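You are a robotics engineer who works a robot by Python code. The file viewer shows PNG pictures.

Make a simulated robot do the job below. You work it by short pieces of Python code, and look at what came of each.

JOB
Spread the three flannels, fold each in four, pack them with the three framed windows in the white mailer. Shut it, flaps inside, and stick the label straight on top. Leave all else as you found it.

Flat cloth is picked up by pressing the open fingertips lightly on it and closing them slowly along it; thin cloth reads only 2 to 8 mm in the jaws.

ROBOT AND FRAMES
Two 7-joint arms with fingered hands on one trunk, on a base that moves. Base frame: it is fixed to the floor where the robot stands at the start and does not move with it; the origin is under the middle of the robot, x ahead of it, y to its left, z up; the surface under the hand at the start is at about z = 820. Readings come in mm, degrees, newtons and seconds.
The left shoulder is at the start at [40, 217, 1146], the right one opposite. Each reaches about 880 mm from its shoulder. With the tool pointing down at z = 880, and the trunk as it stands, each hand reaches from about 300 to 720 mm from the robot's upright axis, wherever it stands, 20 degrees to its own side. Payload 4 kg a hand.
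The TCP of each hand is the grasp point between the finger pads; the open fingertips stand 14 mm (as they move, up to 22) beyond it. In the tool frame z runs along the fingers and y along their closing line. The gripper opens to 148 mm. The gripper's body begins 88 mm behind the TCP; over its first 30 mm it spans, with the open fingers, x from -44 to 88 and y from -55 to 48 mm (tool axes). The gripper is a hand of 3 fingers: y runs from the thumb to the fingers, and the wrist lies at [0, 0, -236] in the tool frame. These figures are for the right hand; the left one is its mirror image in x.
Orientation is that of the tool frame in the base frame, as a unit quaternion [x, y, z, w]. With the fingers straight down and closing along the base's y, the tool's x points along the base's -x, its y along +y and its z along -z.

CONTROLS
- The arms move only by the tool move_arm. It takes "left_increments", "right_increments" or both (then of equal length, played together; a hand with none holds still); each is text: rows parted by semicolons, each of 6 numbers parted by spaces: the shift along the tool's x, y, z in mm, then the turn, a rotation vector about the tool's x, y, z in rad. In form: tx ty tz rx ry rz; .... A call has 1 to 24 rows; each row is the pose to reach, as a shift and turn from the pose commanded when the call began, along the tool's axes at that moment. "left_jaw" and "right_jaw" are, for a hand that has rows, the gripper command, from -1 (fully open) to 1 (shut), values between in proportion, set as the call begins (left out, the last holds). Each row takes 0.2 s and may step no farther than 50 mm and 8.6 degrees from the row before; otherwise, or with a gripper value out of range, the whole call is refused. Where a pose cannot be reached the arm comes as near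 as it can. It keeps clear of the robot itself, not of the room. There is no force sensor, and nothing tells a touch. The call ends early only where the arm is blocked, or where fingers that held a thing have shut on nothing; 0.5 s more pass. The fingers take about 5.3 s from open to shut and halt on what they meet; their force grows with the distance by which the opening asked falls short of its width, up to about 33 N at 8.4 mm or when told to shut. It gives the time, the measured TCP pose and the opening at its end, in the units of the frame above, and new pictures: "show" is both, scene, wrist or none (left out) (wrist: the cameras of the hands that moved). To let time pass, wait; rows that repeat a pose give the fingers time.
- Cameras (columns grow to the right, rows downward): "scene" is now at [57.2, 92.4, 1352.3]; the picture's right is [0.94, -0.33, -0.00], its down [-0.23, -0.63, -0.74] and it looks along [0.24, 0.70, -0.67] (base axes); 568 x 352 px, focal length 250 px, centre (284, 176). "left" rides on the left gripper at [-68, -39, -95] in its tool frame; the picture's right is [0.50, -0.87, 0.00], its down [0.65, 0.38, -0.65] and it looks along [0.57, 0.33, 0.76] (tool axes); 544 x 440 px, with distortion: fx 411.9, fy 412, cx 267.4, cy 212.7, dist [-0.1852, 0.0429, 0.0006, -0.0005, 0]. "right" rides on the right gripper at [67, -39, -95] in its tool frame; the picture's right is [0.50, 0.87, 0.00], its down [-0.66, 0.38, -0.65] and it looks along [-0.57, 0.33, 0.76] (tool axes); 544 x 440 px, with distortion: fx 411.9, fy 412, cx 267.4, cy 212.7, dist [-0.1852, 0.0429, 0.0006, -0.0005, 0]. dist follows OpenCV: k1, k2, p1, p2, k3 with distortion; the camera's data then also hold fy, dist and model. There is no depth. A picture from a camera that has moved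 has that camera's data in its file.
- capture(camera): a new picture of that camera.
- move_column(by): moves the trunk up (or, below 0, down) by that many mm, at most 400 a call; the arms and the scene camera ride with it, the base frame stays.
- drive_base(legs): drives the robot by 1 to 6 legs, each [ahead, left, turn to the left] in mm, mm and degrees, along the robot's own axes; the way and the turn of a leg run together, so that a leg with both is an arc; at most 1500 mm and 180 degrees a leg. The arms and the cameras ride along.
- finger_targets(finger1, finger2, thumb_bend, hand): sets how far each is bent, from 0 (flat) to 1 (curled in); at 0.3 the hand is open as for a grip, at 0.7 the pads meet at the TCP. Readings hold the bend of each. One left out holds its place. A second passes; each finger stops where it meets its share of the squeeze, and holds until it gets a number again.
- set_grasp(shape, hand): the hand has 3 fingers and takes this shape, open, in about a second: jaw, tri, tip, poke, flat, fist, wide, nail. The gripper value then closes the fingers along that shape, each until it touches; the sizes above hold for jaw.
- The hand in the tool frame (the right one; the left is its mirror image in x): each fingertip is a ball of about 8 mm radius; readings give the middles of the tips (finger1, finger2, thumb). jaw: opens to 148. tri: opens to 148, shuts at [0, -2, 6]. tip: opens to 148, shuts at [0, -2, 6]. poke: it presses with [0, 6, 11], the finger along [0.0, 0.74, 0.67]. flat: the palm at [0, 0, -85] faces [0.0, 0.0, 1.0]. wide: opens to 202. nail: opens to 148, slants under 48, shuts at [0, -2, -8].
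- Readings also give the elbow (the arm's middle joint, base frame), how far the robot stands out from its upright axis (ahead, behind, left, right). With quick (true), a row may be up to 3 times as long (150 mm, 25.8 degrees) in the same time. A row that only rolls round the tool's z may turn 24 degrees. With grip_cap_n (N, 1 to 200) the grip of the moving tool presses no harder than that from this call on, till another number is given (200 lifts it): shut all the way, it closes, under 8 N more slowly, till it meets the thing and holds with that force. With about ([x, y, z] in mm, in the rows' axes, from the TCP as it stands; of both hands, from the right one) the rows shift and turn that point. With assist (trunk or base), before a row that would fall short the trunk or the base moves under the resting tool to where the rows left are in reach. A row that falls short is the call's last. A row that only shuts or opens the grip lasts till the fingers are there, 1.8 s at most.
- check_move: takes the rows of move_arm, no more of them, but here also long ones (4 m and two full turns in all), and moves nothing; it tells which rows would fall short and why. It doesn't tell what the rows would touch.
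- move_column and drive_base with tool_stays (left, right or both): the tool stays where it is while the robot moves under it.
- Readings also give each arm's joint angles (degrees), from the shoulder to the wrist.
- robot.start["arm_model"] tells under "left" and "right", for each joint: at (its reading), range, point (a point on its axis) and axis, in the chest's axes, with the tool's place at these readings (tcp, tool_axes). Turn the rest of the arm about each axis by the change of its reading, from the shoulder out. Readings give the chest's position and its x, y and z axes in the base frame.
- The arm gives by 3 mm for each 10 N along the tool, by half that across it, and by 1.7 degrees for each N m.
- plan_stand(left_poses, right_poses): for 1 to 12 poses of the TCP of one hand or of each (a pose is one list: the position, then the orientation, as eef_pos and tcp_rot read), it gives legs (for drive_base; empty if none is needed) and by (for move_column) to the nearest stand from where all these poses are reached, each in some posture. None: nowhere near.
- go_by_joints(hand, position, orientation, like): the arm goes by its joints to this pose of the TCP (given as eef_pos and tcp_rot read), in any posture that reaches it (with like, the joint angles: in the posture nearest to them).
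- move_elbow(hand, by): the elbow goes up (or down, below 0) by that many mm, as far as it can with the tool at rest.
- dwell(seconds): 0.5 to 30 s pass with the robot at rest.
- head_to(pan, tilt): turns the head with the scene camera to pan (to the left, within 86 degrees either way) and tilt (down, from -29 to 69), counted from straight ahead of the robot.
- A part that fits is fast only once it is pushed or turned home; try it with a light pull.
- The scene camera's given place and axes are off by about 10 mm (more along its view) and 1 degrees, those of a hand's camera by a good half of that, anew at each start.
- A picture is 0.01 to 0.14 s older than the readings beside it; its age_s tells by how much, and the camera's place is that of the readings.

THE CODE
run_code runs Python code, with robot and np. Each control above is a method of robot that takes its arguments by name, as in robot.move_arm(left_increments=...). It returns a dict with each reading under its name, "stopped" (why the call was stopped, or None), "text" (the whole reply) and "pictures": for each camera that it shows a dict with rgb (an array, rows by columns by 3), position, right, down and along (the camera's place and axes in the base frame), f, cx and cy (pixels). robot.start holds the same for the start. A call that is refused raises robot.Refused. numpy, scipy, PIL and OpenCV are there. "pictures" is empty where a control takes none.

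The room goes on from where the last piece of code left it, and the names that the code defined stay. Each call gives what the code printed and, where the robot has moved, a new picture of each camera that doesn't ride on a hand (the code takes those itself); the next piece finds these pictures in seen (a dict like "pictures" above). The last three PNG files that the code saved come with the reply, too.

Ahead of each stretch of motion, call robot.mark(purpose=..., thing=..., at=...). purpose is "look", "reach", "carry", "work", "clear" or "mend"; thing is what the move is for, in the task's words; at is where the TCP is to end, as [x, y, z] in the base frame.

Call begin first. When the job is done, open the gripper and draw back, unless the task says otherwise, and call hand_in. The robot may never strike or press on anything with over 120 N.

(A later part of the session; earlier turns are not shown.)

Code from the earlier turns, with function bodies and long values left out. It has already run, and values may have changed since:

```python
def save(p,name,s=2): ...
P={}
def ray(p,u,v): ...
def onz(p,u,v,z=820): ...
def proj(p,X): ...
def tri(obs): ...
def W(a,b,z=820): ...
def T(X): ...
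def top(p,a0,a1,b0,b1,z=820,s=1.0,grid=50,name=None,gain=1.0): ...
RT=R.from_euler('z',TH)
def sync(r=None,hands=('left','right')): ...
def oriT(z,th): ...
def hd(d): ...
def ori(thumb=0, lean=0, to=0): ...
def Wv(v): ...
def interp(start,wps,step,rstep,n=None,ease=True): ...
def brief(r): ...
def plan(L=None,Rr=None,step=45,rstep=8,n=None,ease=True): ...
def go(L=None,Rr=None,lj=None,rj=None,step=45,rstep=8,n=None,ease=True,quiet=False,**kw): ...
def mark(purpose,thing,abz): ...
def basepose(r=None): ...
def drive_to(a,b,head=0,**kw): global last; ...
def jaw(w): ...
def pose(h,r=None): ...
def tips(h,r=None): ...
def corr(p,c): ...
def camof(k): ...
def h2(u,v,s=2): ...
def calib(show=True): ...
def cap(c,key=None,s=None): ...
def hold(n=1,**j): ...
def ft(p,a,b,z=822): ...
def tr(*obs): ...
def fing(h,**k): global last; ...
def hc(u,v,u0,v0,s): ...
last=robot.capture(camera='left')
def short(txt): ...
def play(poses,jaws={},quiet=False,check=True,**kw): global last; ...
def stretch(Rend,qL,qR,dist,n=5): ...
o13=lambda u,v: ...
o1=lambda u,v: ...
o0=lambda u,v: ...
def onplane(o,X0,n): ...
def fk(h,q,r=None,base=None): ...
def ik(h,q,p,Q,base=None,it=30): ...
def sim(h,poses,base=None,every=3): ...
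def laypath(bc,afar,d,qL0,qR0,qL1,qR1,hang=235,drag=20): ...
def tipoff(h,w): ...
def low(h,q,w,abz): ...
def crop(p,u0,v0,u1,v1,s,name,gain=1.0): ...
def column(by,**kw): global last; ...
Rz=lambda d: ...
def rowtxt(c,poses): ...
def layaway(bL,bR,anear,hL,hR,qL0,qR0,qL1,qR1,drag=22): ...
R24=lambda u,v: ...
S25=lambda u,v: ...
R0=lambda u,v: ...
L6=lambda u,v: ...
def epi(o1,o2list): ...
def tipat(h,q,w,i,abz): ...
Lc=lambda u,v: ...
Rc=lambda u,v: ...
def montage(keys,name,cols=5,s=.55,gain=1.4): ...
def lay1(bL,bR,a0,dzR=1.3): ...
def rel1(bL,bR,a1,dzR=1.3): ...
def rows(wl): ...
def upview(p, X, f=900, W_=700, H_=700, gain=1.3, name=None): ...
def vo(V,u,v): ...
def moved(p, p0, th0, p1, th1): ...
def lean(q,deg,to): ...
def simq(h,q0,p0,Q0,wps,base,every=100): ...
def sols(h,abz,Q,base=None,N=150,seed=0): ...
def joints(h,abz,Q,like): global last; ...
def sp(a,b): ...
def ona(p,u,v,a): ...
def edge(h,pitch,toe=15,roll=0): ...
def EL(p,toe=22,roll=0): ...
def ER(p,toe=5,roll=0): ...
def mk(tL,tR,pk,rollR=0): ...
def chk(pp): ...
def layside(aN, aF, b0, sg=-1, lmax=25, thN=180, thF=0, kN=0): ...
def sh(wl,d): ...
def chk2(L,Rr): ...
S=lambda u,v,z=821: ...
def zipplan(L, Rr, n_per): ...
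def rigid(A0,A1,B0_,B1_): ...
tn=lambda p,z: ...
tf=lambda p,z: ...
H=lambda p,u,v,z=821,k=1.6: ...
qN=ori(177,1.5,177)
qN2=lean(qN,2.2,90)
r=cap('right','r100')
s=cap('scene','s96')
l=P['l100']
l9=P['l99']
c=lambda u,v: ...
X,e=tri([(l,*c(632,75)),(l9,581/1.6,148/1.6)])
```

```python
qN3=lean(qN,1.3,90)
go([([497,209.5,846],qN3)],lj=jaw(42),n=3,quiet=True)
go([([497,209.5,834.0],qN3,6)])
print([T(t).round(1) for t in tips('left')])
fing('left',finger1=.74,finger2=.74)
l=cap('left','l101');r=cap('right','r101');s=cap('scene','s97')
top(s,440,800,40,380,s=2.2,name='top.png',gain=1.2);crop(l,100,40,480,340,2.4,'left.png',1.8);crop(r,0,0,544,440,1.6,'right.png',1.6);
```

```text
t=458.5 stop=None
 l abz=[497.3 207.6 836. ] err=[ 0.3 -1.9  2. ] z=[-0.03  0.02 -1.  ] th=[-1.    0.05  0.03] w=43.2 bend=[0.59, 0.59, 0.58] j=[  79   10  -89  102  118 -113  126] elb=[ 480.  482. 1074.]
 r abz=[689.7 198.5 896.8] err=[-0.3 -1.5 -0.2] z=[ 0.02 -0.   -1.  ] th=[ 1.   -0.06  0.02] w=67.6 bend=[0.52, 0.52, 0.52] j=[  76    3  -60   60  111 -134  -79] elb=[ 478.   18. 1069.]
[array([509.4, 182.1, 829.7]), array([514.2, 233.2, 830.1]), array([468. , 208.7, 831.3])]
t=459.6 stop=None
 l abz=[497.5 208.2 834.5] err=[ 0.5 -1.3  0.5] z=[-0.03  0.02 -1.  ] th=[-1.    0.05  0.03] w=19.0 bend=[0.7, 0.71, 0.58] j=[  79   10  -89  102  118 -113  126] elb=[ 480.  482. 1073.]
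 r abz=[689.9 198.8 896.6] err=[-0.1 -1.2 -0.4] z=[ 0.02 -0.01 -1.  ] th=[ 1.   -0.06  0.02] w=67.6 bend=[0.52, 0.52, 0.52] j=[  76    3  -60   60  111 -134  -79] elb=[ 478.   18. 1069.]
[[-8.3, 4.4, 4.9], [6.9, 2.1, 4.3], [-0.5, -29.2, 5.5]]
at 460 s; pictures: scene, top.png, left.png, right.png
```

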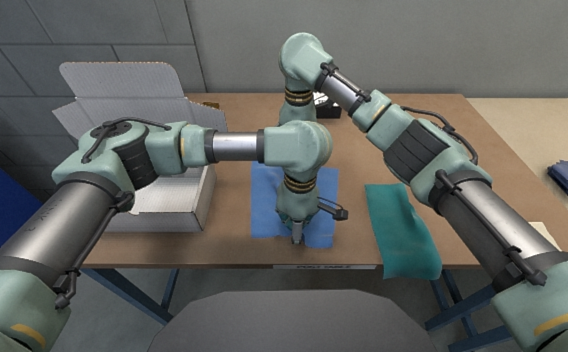

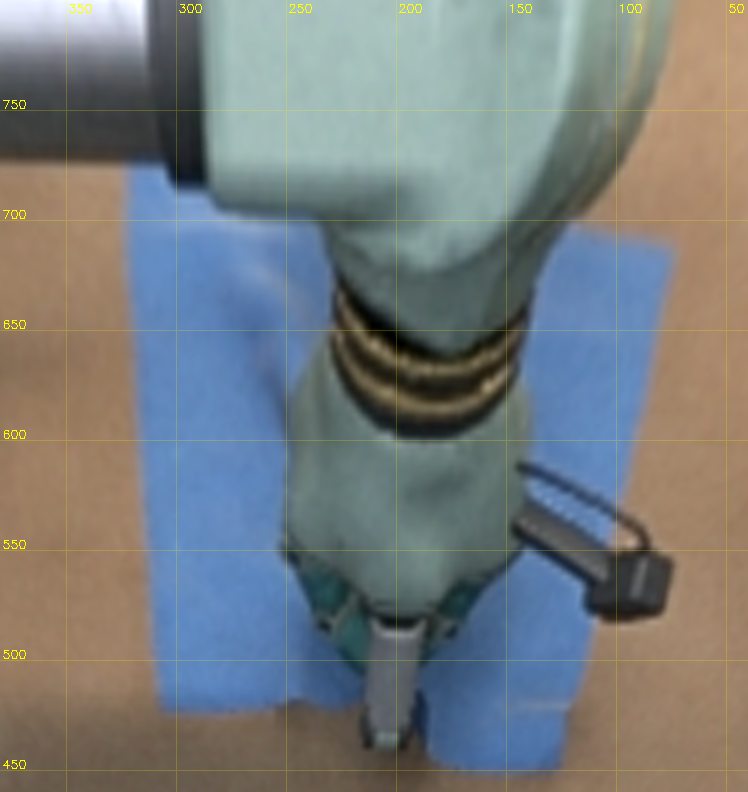

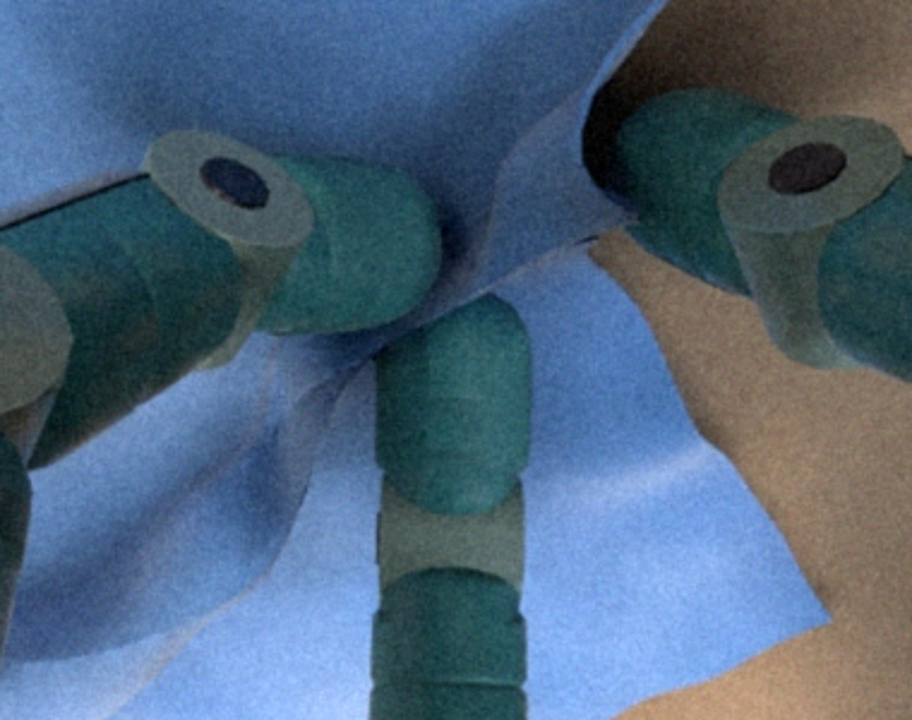

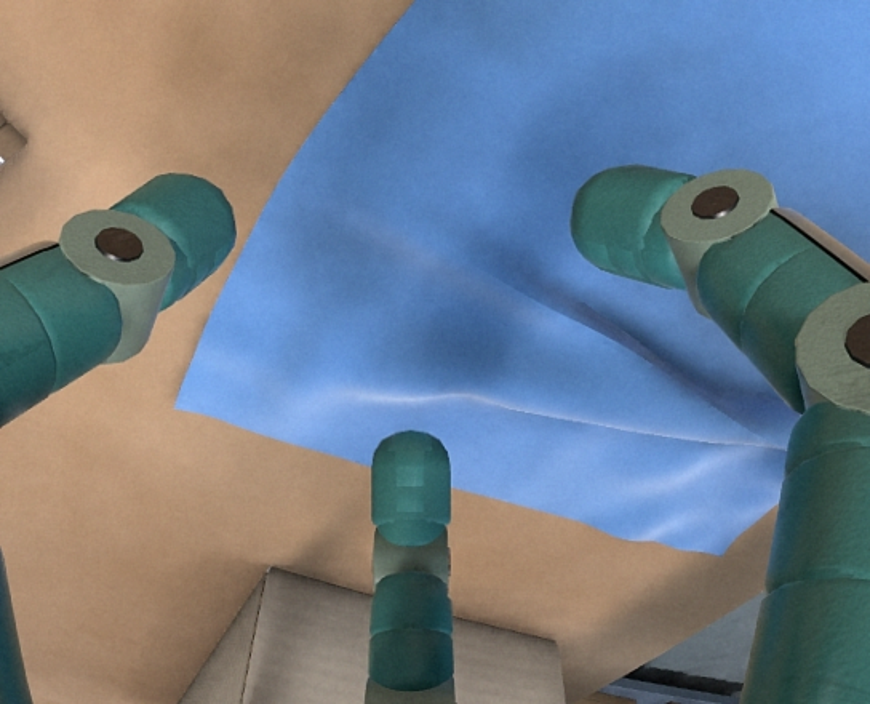

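```python
fing('left',finger1=.76,finger2=.76,thumb_bend=.45)
qF2=ori(-11,1.5,-11)
mark('reach','blue flannel',[703,169,834])
go(None,[([703,170,858],qF2,14),([703,170,834.2],qF2,9)],rj=jaw(86))
print([T(t).round(1) for t in tips('right')])
go([([507,209.5,838],qN)],None,quiet=True)
fing('right',finger1=.75,finger2=.75)
l=cap('left','l102');r=cap('right','r102');s=cap('scene','s98')
top(s,440,800,40,380,s=2.2,name='top.png',gain=1.2);crop(l,0,0,544,440,1.6,'left.png',1.8);crop(r,0,0,544,440,1.6,'right.png',1.6);
```

```text
t=460.6 stop=None
 l abz=[496.9 208.4 833.7] err=[-0.1 -1.1 -0.3] z=[-0.03  0.02 -1.  ] th=[-1.    0.05  0.03] w=41.6 bend=[0.71, 0.72, 0.45] j=[  79   10  -89  102  118 -113  126] elb=[ 480.  482. 1073.]
 r abz=[689.9 198.5 896.6] err=[-0.1 -1.5 -0.4] z=[ 0.02 -0.01 -1.  ] th=[ 1.   -0.06  0.02] w=67.6 bend=[0.52, 0.52, 0.52] j=[  76    3  -60   60  111 -134  -79] elb=[ 478.   18. 1069.]
[[-9.3, 1.1, 2.5], [8.3, -0.6, 2.3], [0.7, -55.2, 5.6]]
t=462.6 stop=None
 l abz=[496.7 208.3 834. ] err=[-0.3 -1.2  0. ] z=[-0.03  0.02 -1.  ] th=[-1.    0.05  0.03] w=41.3 bend=[0.71, 0.72, 0.45] j=[  79   10  -89  102  118 -113  126] elb=[ 479.  481. 1073.]
 r abz=[703.3 168.7 835.4] err=[ 0.3 -1.3  1.2] z=[ 0.02 -0.   -1.  ] th=[ 0.98 -0.19  0.02] w=85.3 bend=[0.47, 0.47, 0.47] j=[  71    5  -58   56  100 -126  -84] elb=[ 469.    6. 1035.]
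[array([670.5, 130.3, 828.3]), array([686.9, 215.8, 829.3]), array([753.7, 158.9, 831.1])]
t=464.8 stop=None
 l abz=[507.  208.7 837.7] err=[ 0.  -0.8 -0.3] z=[-0.03  0.01 -1.  ] th=[-1.    0.05  0.03] w=41.1 bend=[0.71, 0.72, 0.45] j=[  79   11  -88  101  118 -113  124] elb=[ 479.  485. 1073.]
 r abz=[703.1 168.8 834.6] err=[ 0.1 -1.2  0.4] z=[ 0.02 -0.01 -1.  ] th=[ 0.98 -0.19  0.03] w=47.8 bend=[0.64, 0.73, 0.47] j=[  71    5  -58   56   99 -126  -84] elb=[ 469.    7. 1034.]
[[16.8, 9.4, 6.1], [-2.2, 2.2, 1.3], [-0.1, -51.3, 5.4]]
at 465 s; pictures: scene, top.png, left.png, right.png
```

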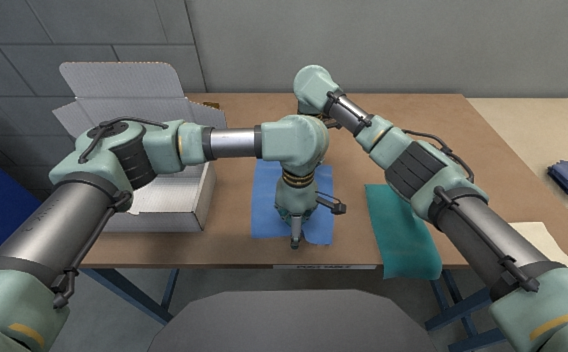

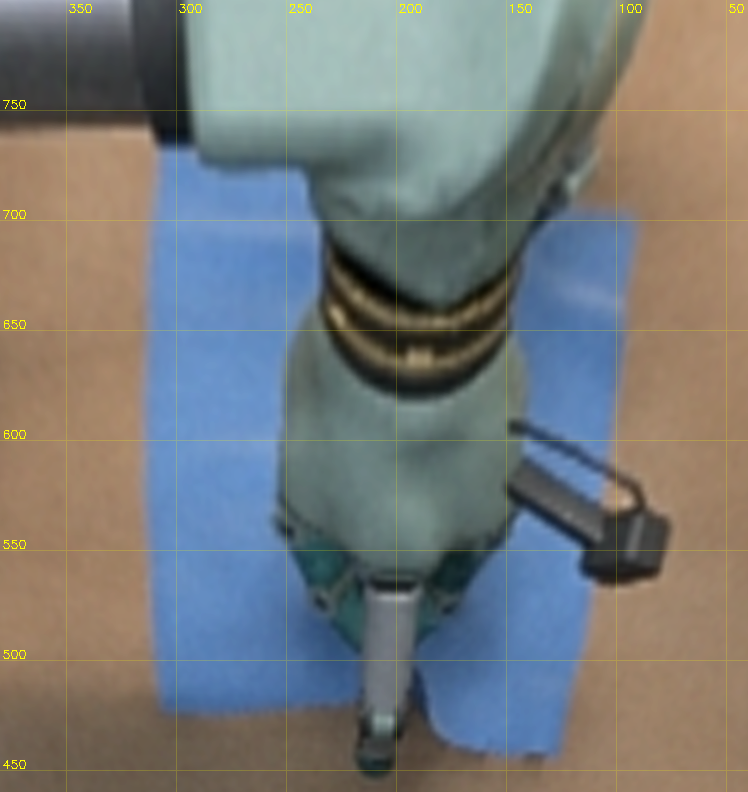

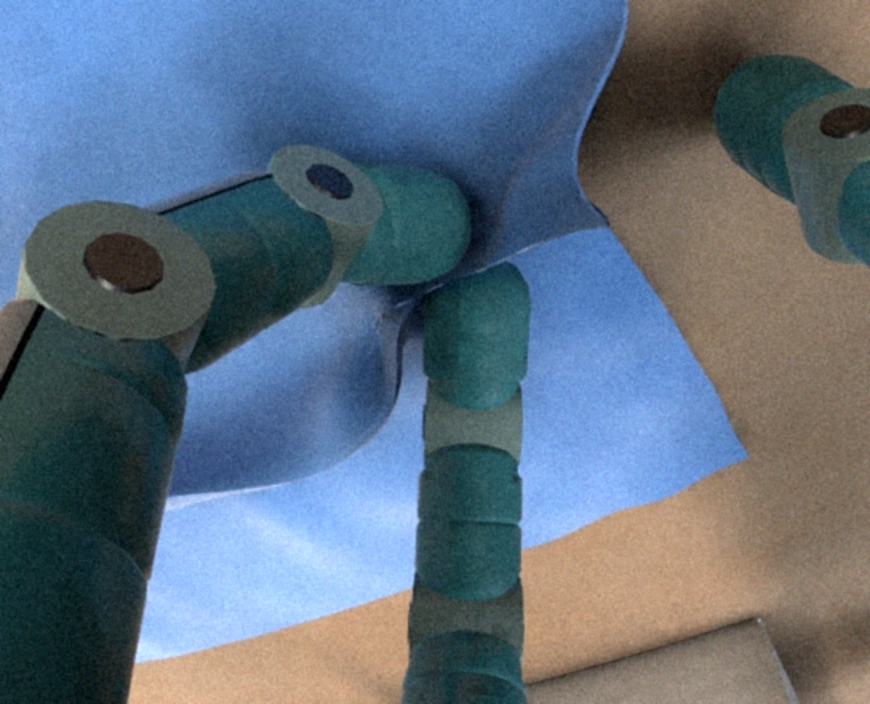

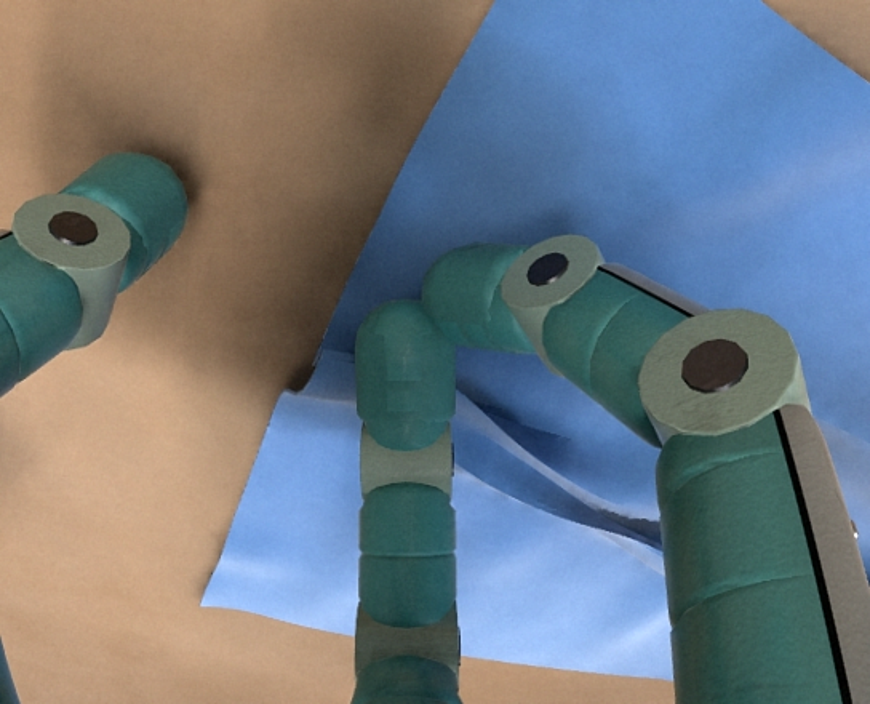

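```python
mark('mend','blue flannel',[706,197,834])
qF3=lean(ori(-8,1.5,-8),.8,-90)
go(None,[([703,172,852],qF2,10),([705,195,856],qF3,12)],rj=jaw(50),n=5)
r=cap('right','r103');s=cap('scene','s99')
top(r,560,770,90,340,z=822,s=4,name='top.png',gain=1.6);crop(r,0,0,544,440,1.6,'right.png',1.6)
print([T(t).round(1) for t in tips('right')])
```

```text
t=467.2 stop=None
 l abz=[506.9 209.  837.9] err=[-0.1 -0.5 -0.1] z=[-0.03  0.01 -1.  ] th=[-1.    0.05  0.03] w=41.1 bend=[0.71, 0.72, 0.45] j=[  79   11  -88  101  118 -113  124] elb=[ 479.  485. 1074.]
 r abz=[704.7 193.4 856. ] err=[-0.3 -1.6  0. ] z=[ 0.02 -0.02 -1.  ] th=[ 0.99 -0.14  0.03] w=49.4 bend=[0.56, 0.56, 0.57] j=[  73    1  -59   53  101 -128  -85] elb=[ 474.   30. 1051.]
[array([684.9, 166.8, 850.7]), array([691.8, 224.8, 849.3]), array([737. , 188.6, 851.2])]
at 467 s; pictures: scene, top.png, right.png
```

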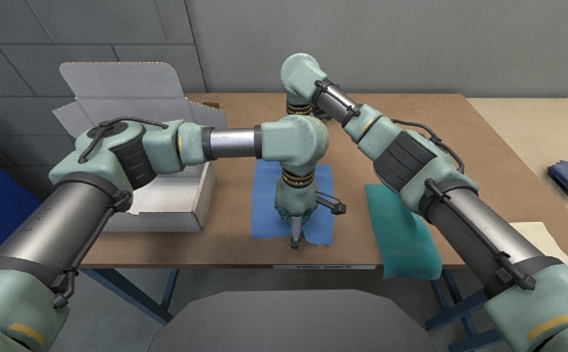

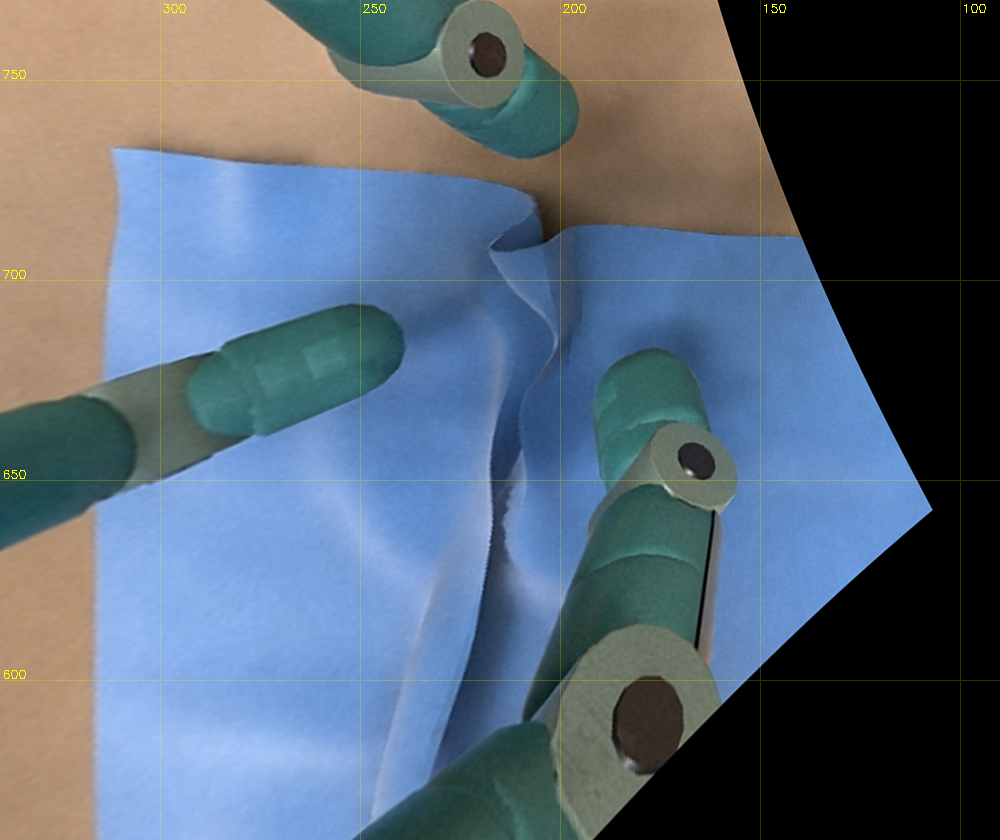

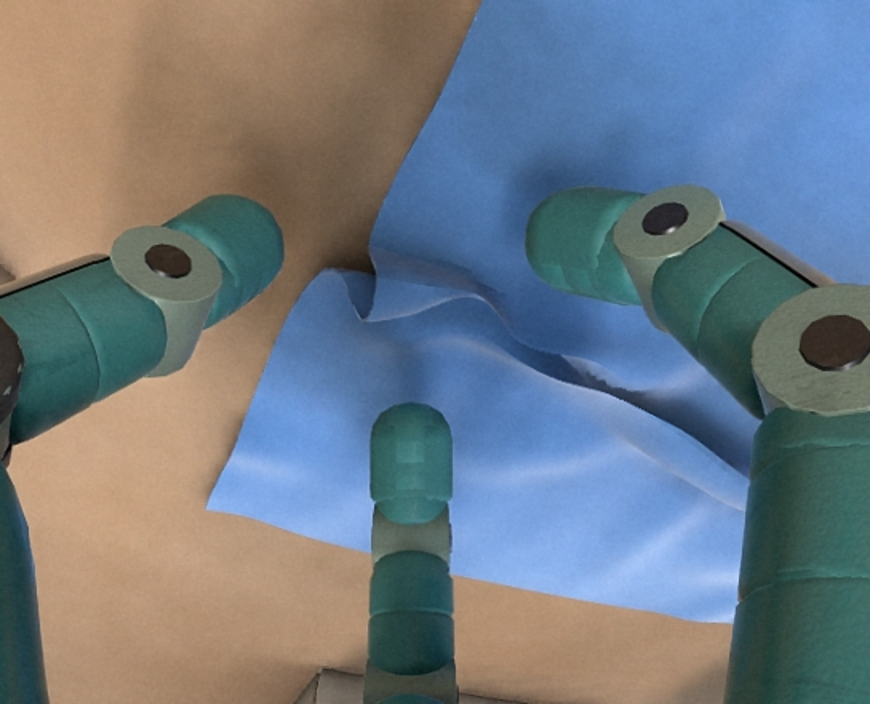

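```python
go(None,[([702,197,842],qF3,12),([702,197,834.0],qF3,6)])
print([T(t).round(1) for t in tips('right')])
fing('right',finger1=.75,finger2=.75)
r=cap('right','r104');s=cap('scene','s100')
top(s,440,800,40,380,s=2.2,name='top.png',gain=1.2);crop(r,0,0,544,440,1.6,'right.png',1.6);
```

```text
t=468.2 stop=None
 l abz=[506.7 209.1 838.1] err=[-0.3 -0.4  0.1] z=[-0.03  0.01 -1.  ] th=[-1.    0.05  0.03] w=41.1 bend=[0.71, 0.72, 0.45] j=[  79   11  -88  101  118 -113  124] elb=[ 479.  485. 1074.]
 r abz=[701.3 196.3 835.5] err=[-0.7 -0.7  1.5] z=[ 0.02 -0.02 -1.  ] th=[ 0.99 -0.14  0.03] w=49.7 bend=[0.56, 0.57, 0.57] j=[  71    1  -59   53   98 -125  -86] elb=[ 470.   31. 1039.]
[array([681.4, 169.6, 830.1]), array([688.7, 225.7, 828.7]), array([733.6, 191.5, 830.8])]
t=469.2 stop=None
 l abz=[506.9 208.9 837.9] err=[-0.1 -0.6 -0.1] z=[-0.03  0.01 -1.  ] th=[-1.    0.05  0.03] w=41.1 bend=[0.71, 0.72, 0.45] j=[  79   11  -88  101  118 -113  124] elb=[ 479.  485. 1074.]
 r abz=[701.6 196.  833.9] err=[-0.4 -1.  -0.1] z=[ 0.02 -0.02 -1.  ] th=[ 0.99 -0.14  0.03] w=19.0 bend=[0.72, 0.7, 0.57] j=[  71    1  -59   52   98 -125  -86] elb=[ 471.   32. 1038.]
[[5.9, -0.2, 2.6], [-9.2, 3.2, 4.2], [0.3, -32.5, 5.6]]
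at 469 s; pictures: scene, top.png, right.png
```

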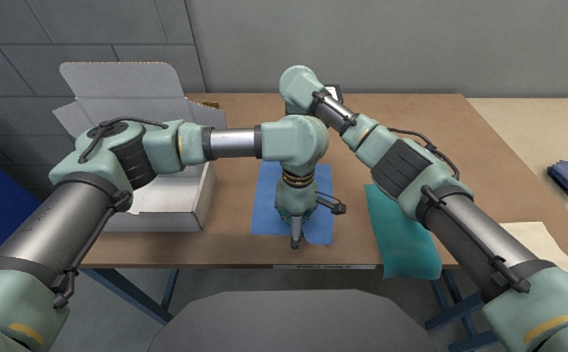

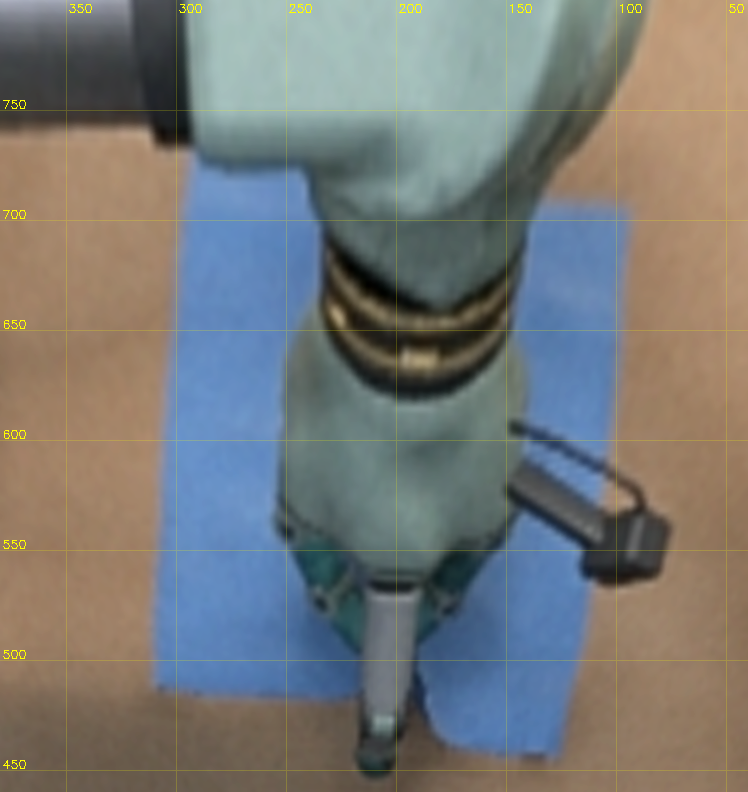

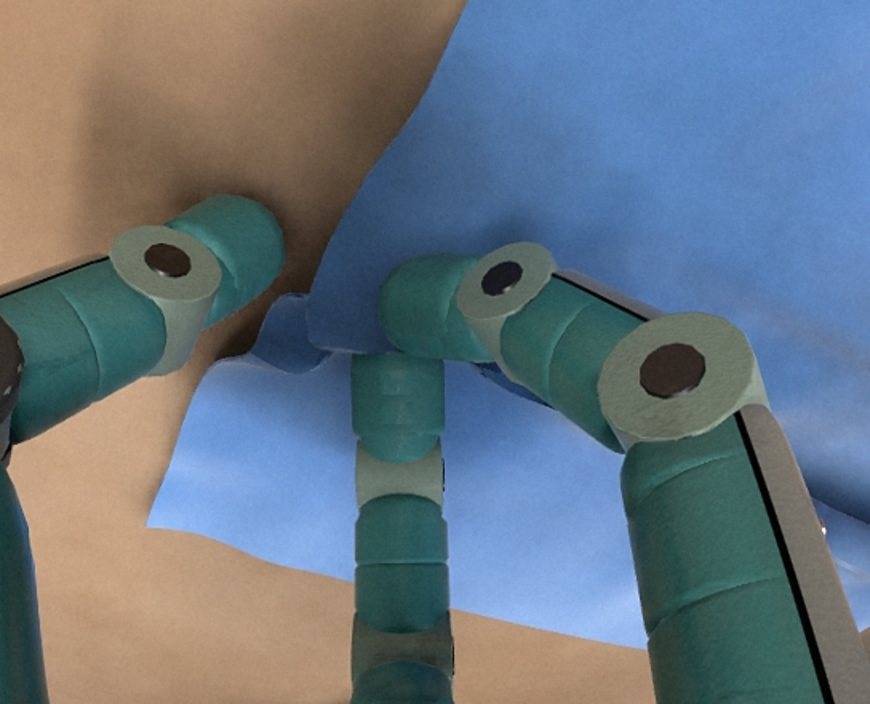

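```python
fing('right',finger1=.76,finger2=.76,thumb_bend=.45)
mark('work','blue flannel',[410,120,975])
go([([503,207,870],ori(179),14)],[([700,197,868],ori(-5),14)],quiet=True)
l=cap('left','l103');r=cap('right','r105');s=cap('scene','s101')
print(last['left_fingertips'],last['right_fingertips'])
crop(l,0,0,544,440,1.6,'left.png',1.8);crop(r,0,0,544,440,1.6,'right.png',1.6);
```

```text
t=470.3 stop=None
 l abz=[506.9 209.1 837.9] err=[-0.1 -0.4 -0.1] z=[-0.03  0.01 -1.  ] th=[-1.    0.05  0.03] w=41.1 bend=[0.71, 0.72, 0.45] j=[  79   11  -88  101  118 -113  124] elb=[ 479.  485. 1074.]
 r abz=[701.9 196.  833.9] err=[-0.1 -1.  -0.1] z=[ 0.02 -0.02 -1.  ] th=[ 0.99 -0.14  0.03] w=38.5 bend=[0.72, 0.71, 0.45] j=[  71    1  -59   52   98 -125  -86] elb=[ 471.   32. 1038.]
[[7.6, -1.4, 2.5], [-7.4, 1.8, 3.1], [0.9, -54.4, 5.9]]
[[-9.3, 1.1, 2.5], [7.3, -1.1, 1.4], [0.7, -55.2, 5.6]] [[7.6, -1.4, 2.5], [-7.5, 0.8, 2.9], [0.9, -54.4, 5.9]]
at 472 s; pictures: scene, left.png, right.png
```

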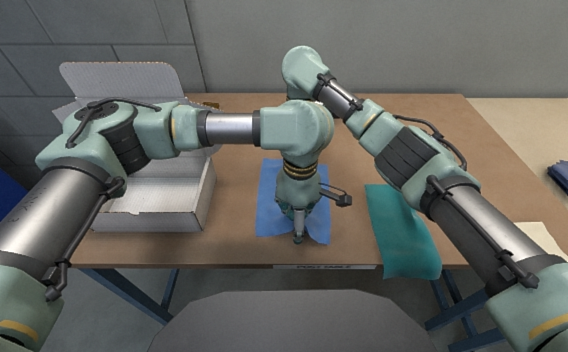

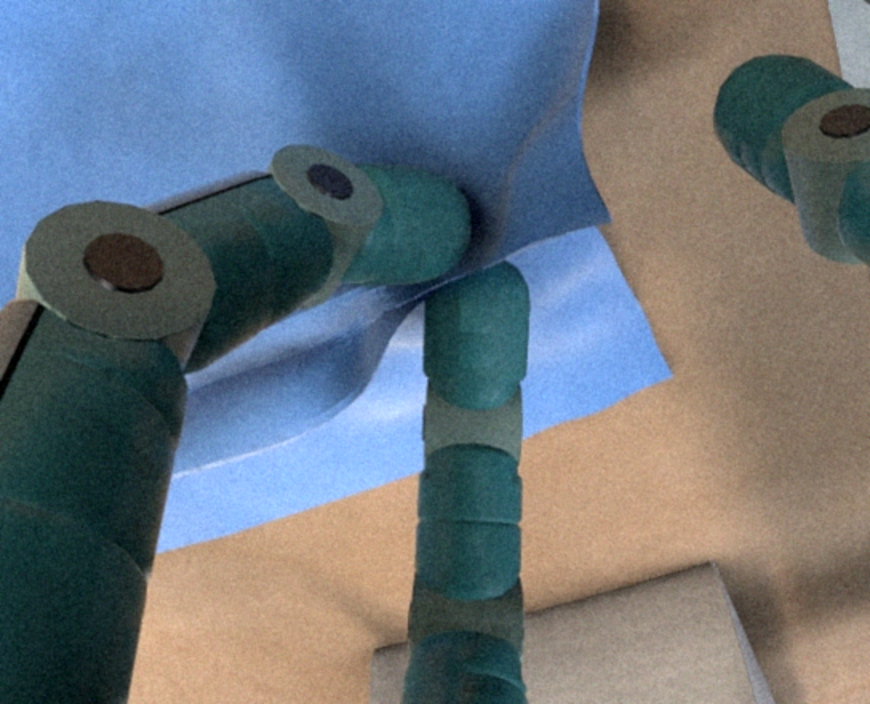

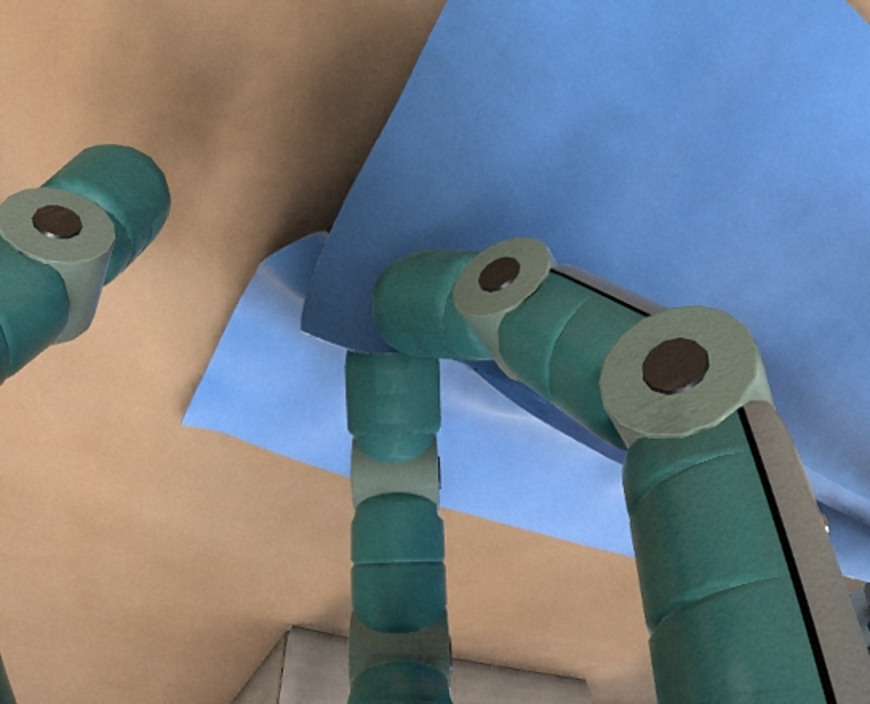

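```python
aN,aF,b0=406,603,88
pn=[(14,955,2),(45,928,6),(85,895,11),(122,866,15),(152,847,17)]
Ll=[([aN,b0+x,z],ori(180,l,-90)) for x,z,l in pn]; Rl=[([aF,b0+x,z],ori(0,l*1.15,-90)) for x,z,l in pn]
L1=[([485,190,925],ori(180),30),([440,135,968],ori(180),35),([aN,b0,974],ori(180),25)]
R1=[([682,186,925],ori(0),30),([637,135,968],ori(0),35),([aF,b0,974],ori(0),25)]
print(chk2(L1+Ll,R1+Rl))
mark('work','blue flannel',[aN,b0,974])
go(L1,R1)
l=cap('left','l104');r=cap('right','r106');s=cap('scene','s102',2)
crop(l,0,0,544,440,1.6,'left.png',1.8);crop(r,0,0,544,440,1.6,'right.png',1.6);
```

```text
['every row is in reach']
t=474.7 stop=None
 l abz=[405.9  87.1 974. ] err=[-0.1 -0.9  0. ] z=[-0. -0. -1.] th=[-1. -0.  0.] w=41.1 bend=[0.71, 0.72, 0.45] j=[ 101   -9  -86  101  136 -109  146] elb=[ 469.  359. 1207.]
 r abz=[603.   86.9 974. ] err=[-0.  -1.1  0. ] z=[-0.  0. -1.] th=[ 1. -0. -0.] w=38.5 bend=[0.72, 0.71, 0.45] j=[  86   28  -70   93  140 -138  -64] elb=[ 452. -135. 1129.]
at 475 s; pictures: scene, scene.png, left.png, right.png
```

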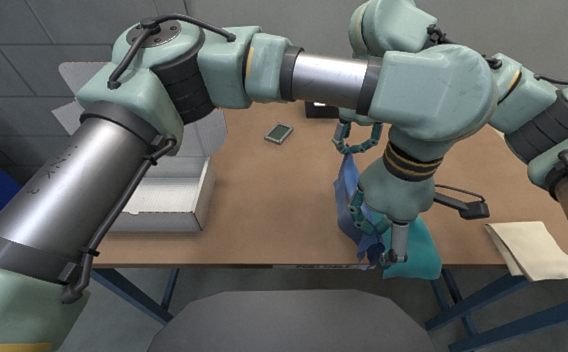

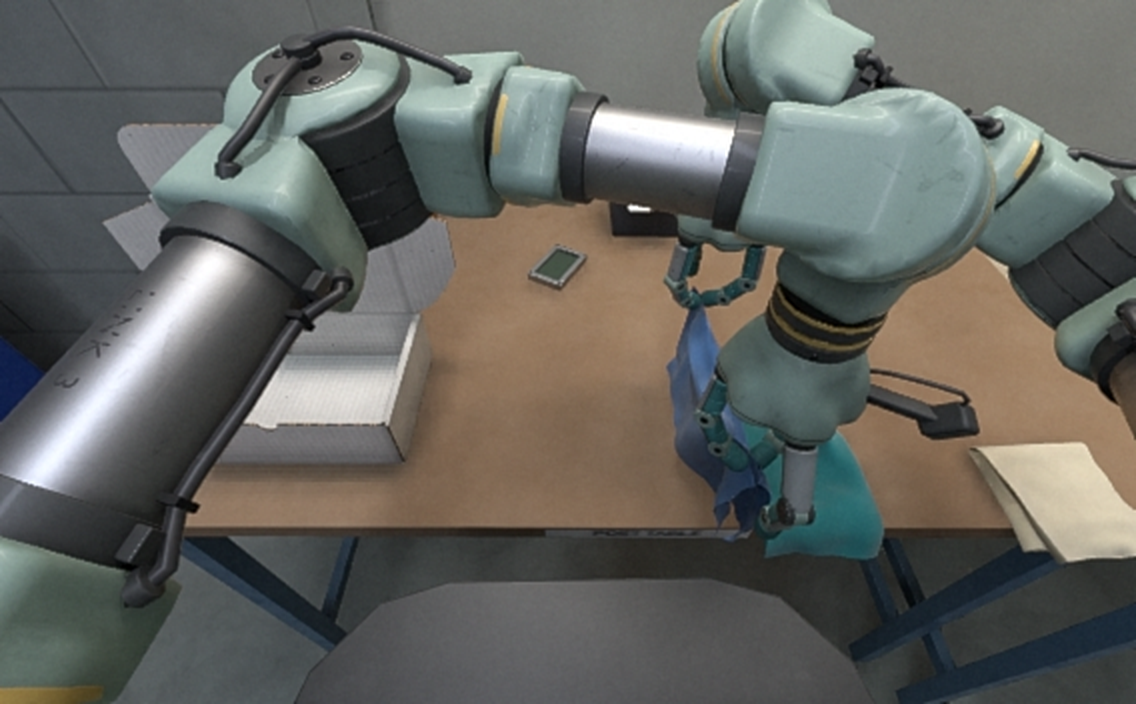

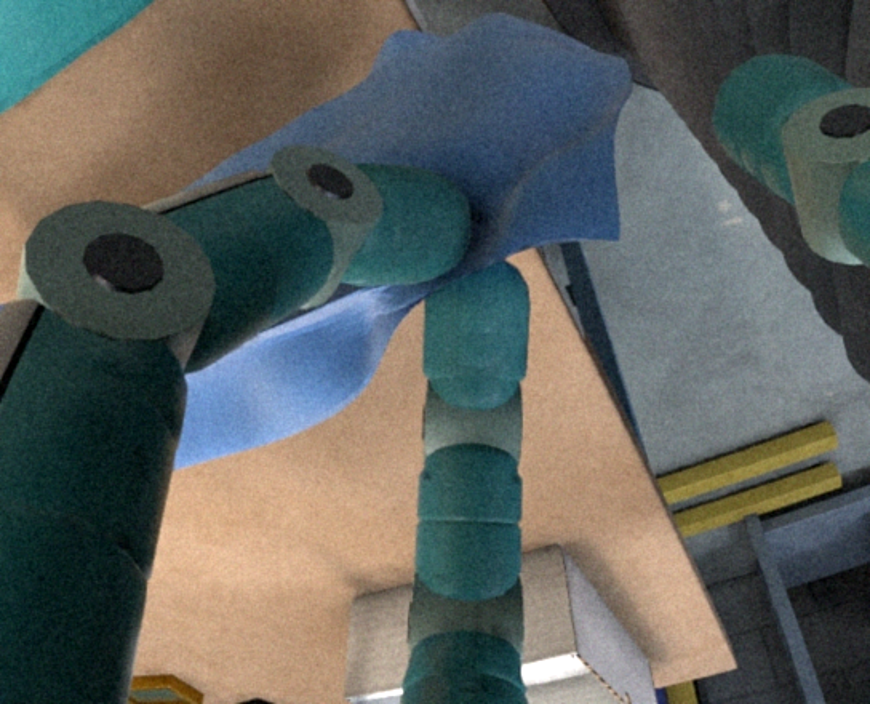

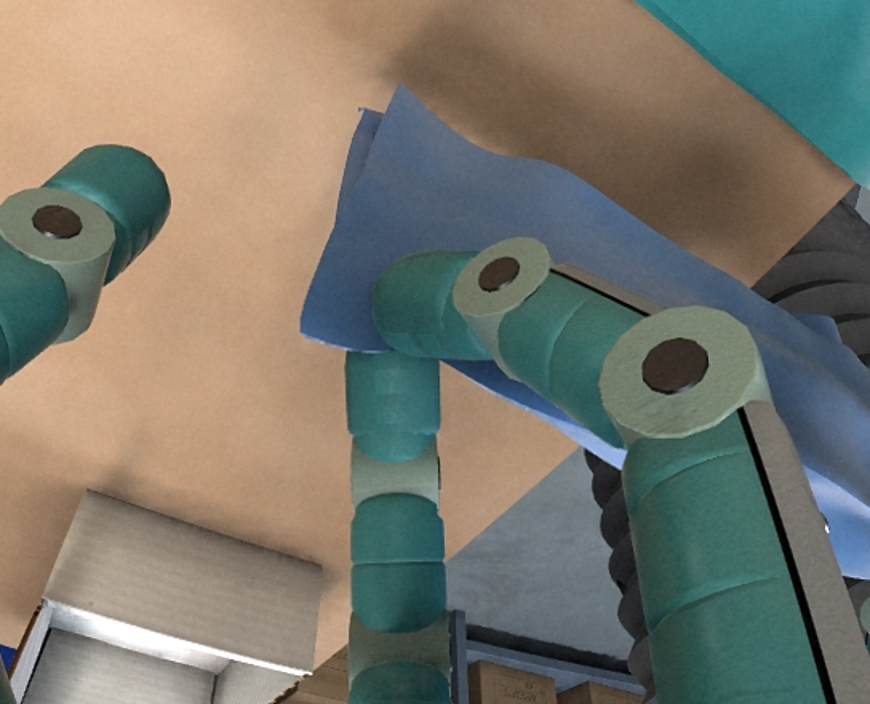

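```python
s=P['s102'];l=P['l104'];r=P['r106']
crop(s,320,140,410,280,7,'scene.png',1.6)
for nm,su,cam,cu in (('far left',(668,372),r,(360,108)),('near left',(719,524),l,(395,32)),('near right',(745,535),l,(500,13)),('near right',(745,535),r,(832,317)),('near left',(719,524),r,(832,317))):
    X,e=tri([(s,su[0]/2-.25,su[1]/2-.25),(cam,cu[0]/1.6,cu[1]/1.6)]);print(nm,T(X).round(),e)
for cam,(u,v) in ((r,(402,85)),(r,(360,108)),(r,(540,162)),(l,(500,13)),(l,(395,32)),(l,(630,65))):
    o,d=ray(cam,u/1.6,v/1.6); o=T(o); d=RT.inv().apply(d)
    print((u,v),[(o+d*(b-o[1])/d[1]).round() for b in (80,88,96)])
```

```text
far left [613. 101. 835.] [array([-1.1, -0.8]), array([ 5.2, -3. ])]
near left [412.  78. 835.] [array([-0.9, -1.6]), array([ 3.6, -5.6])]
near right [377.  75. 891.] [array([-1.2, -1.6]), array([ 4.3, -7.3])]
near right [392.  69. 854.] [array([-4.8, -1.3]), array([12.1, -4.5])]
near left [399.  80. 854.] [array([1.9, 0.5]), array([-4.8,  2. ])]
(402, 85) [array([610.,  80., 866.]), array([607.,  88., 840.]), array([603.,  96., 815.])]
(360, 108) [array([622.,  80., 899.]), array([619.,  88., 878.]), array([617.,  96., 857.])]
(540, 162) [array([559.,  80., 868.]), array([549.,  88., 843.]), array([539.,  96., 818.])]
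(500, 13) [array([380.,  80., 878.]), array([381.,  88., 847.]), array([382.,  96., 816.])]
(395, 32) [array([415.,  80., 833.]), array([422.,  88., 795.]), array([428.,  96., 757.])]
(630, 65) [array([363.,  80., 949.]), array([360.,  88., 930.]), array([358.,  96., 911.])]
at 475 s; pictures: scene.png
```

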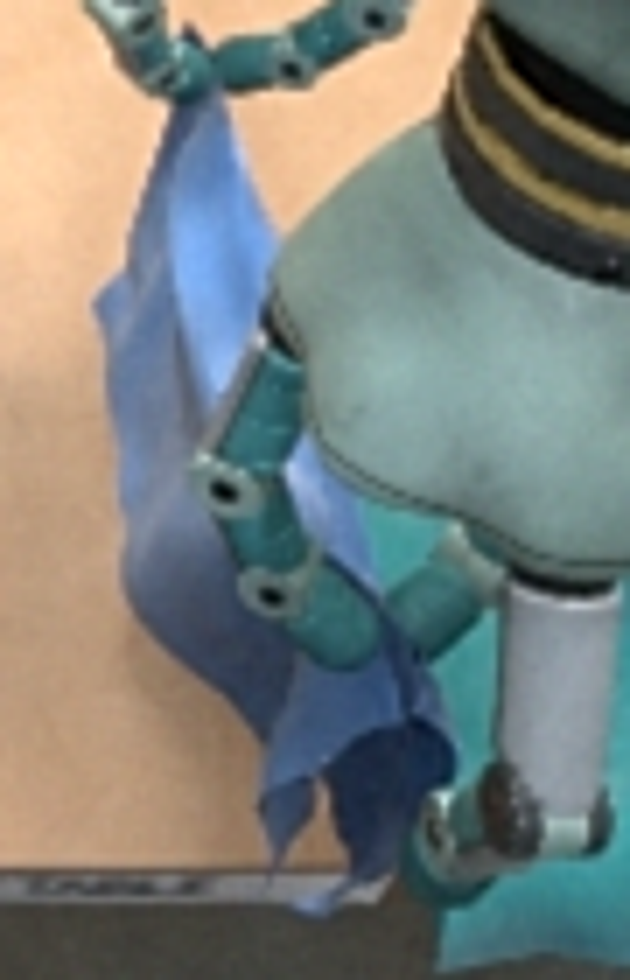

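```python
pn=[(19,955,2),(53,932,6),(92,898,11),(128,867,15),(157,847,17)]
Ll=[([aN-2,b0+x,z],ori(180,l,-90)) for x,z,l in pn]; Rl=[([aF-1,b0+x,z],ori(0,l,-90)) for x,z,l in pn]
pp=zipplan(Ll,Rl,[2,2,2,2,3])
mark('work','blue flannel',[aN-2,b0+157,847])
play(pp)
l=cap('left','l105');r=cap('right','r107');s=cap('scene','s103')
top(s,330,680,40,340,z=822,s=2.8,name='top.png',gain=1.3)
top(l,330,680,40,340,z=822,s=2.8,name='left.png',gain=1.7);top(r,330,680,40,340,z=822,s=2.8,name='right.png',gain=1.5);
```

```text
t=478.6 stop=None
 l abz=[404.6 244.4 847.6] err=[ 0.6 -0.6  0.6] z=[ 0.   -0.29 -0.96] th=[-1. -0. -0.] w=41.1 bend=[0.71, 0.72, 0.45] j=[  72   27  -84  134  103 -100  136] elb=[ 444.  585. 1036.]
 r abz=[601.6 244.8 846.5] err=[-0.4 -0.2 -0.5] z=[-0.   -0.29 -0.96] th=[ 1. -0. -0.] w=38.5 bend=[0.72, 0.71, 0.45] j=[  79   -3  -84   69  124 -138  -58] elb=[ 476.   61. 1073.]
at 479 s; pictures: scene, top.png, left.png, right.png
```

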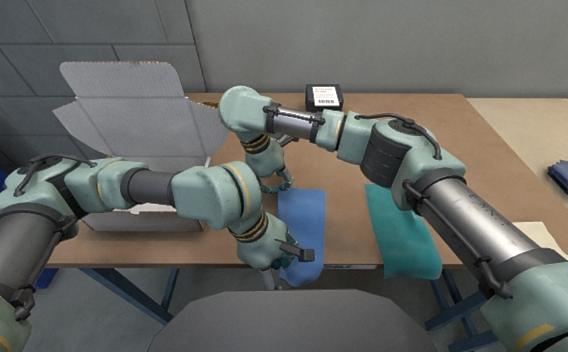

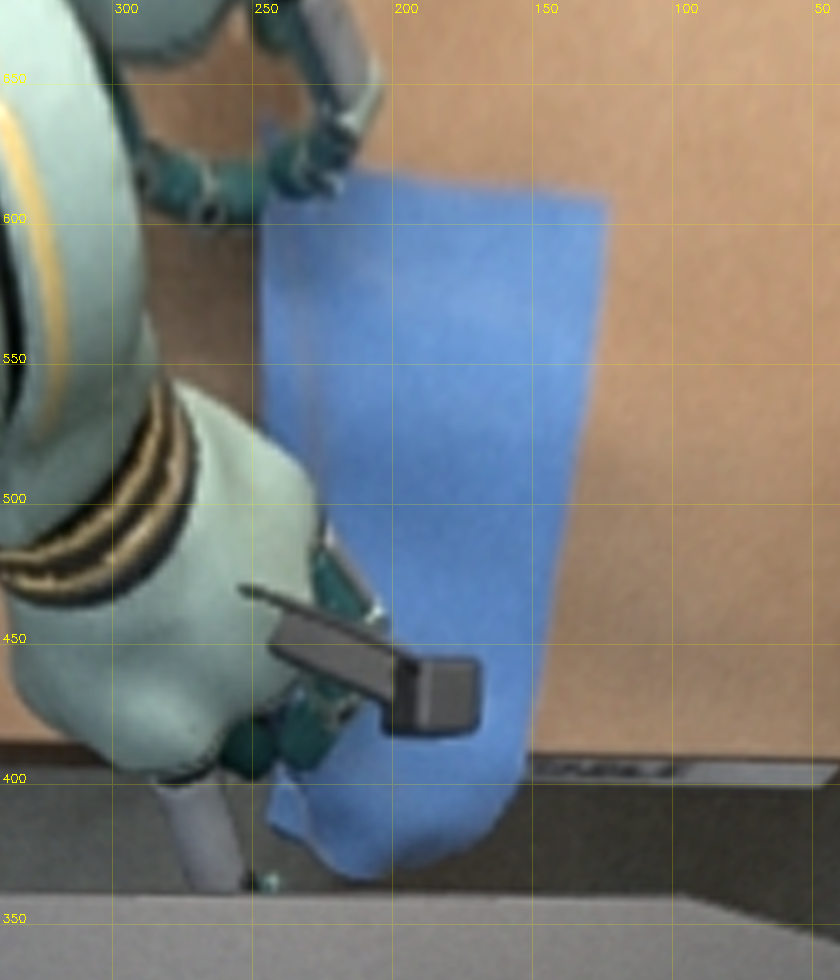

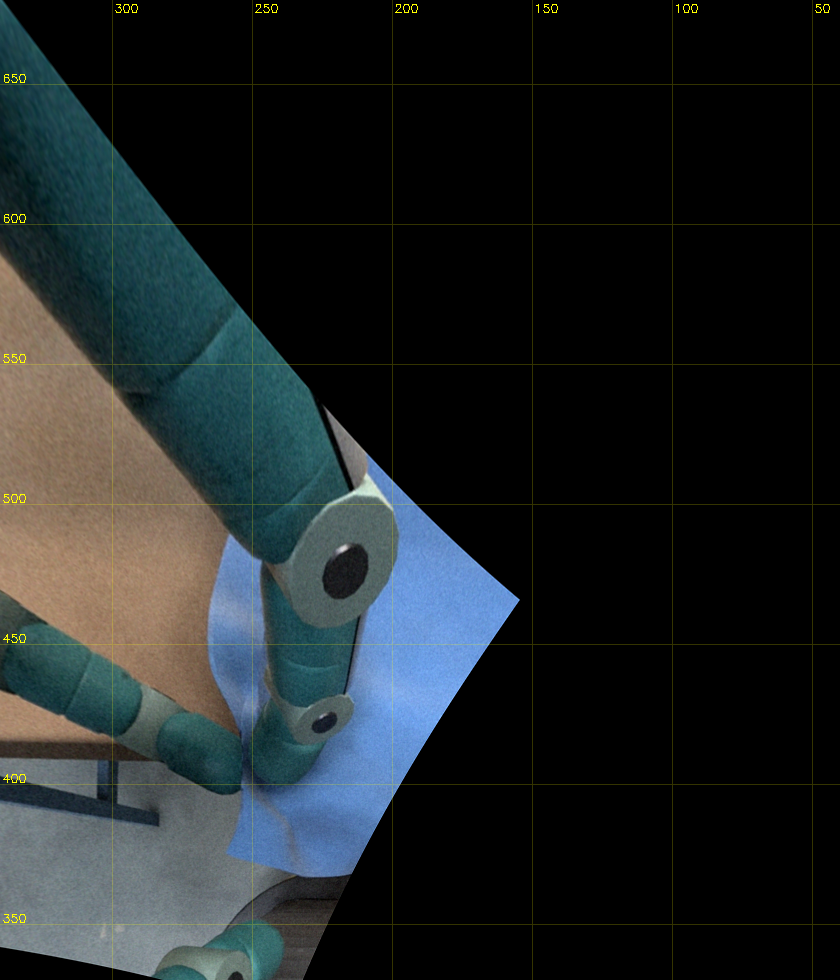

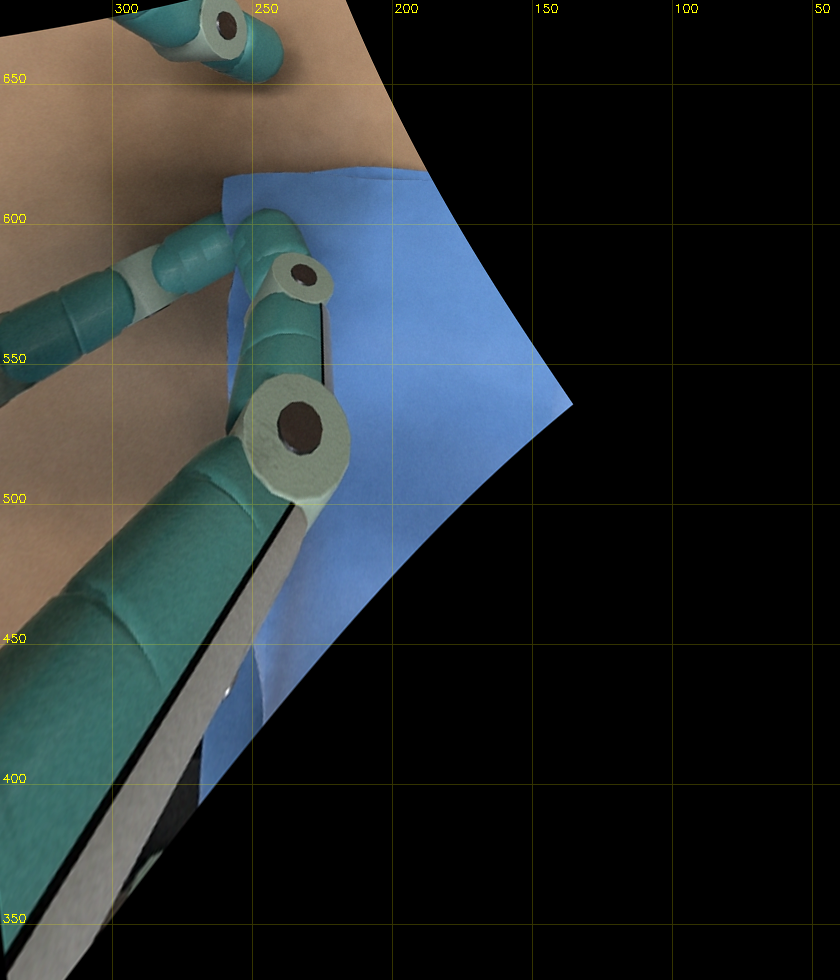

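```python
mark('clear','blue flannel',[404,255,892])
pr=[(6,848,17),(13,850,16),(19,854,13),(24,861,10),(25,874,6),(12,894,0)]
Lr=[([404,245+x,z],ori(180,l,-90)) for x,z,l in pr]; Rr_=[([602,245+x,z],ori(0,l,-90)) for x,z,l in pr]
play({'left':rows(Lr),'right':rows(Rr_)},{'left':jaw(40),'right':jaw(40)})
s=cap('scene','s104');l=cap('left','l106');r=cap('right','r108')
top(s,330,680,40,340,z=822,s=2.8,name='top.png',gain=1.3)
crop(l,0,0,544,440,1.6,'left.png',1.8);crop(r,0,0,544,440,1.6,'right.png',1.6);
```

```text
t=480.6 stop=None
 l abz=[404.3 257.1 894.7] err=[0.3 0.1 0.7] z=[ 0. -0. -1.] th=[-1. -0. -0.] w=39.8 bend=[0.59, 0.59, 0.59] j=[  90   17  -92  130  123 -108  147] elb=[ 480.  523. 1141.]
 r abz=[602.3 257.  893.6] err=[ 0.3 -0.  -0.4] z=[ 0. -0. -1.] th=[ 1. -0.  0.] w=40.0 bend=[0.59, 0.59, 0.59] j=[  78    5  -71   80  122 -132  -61] elb=[ 478.   11. 1070.]
at 481 s; pictures: scene, top.png, left.png, right.png
```

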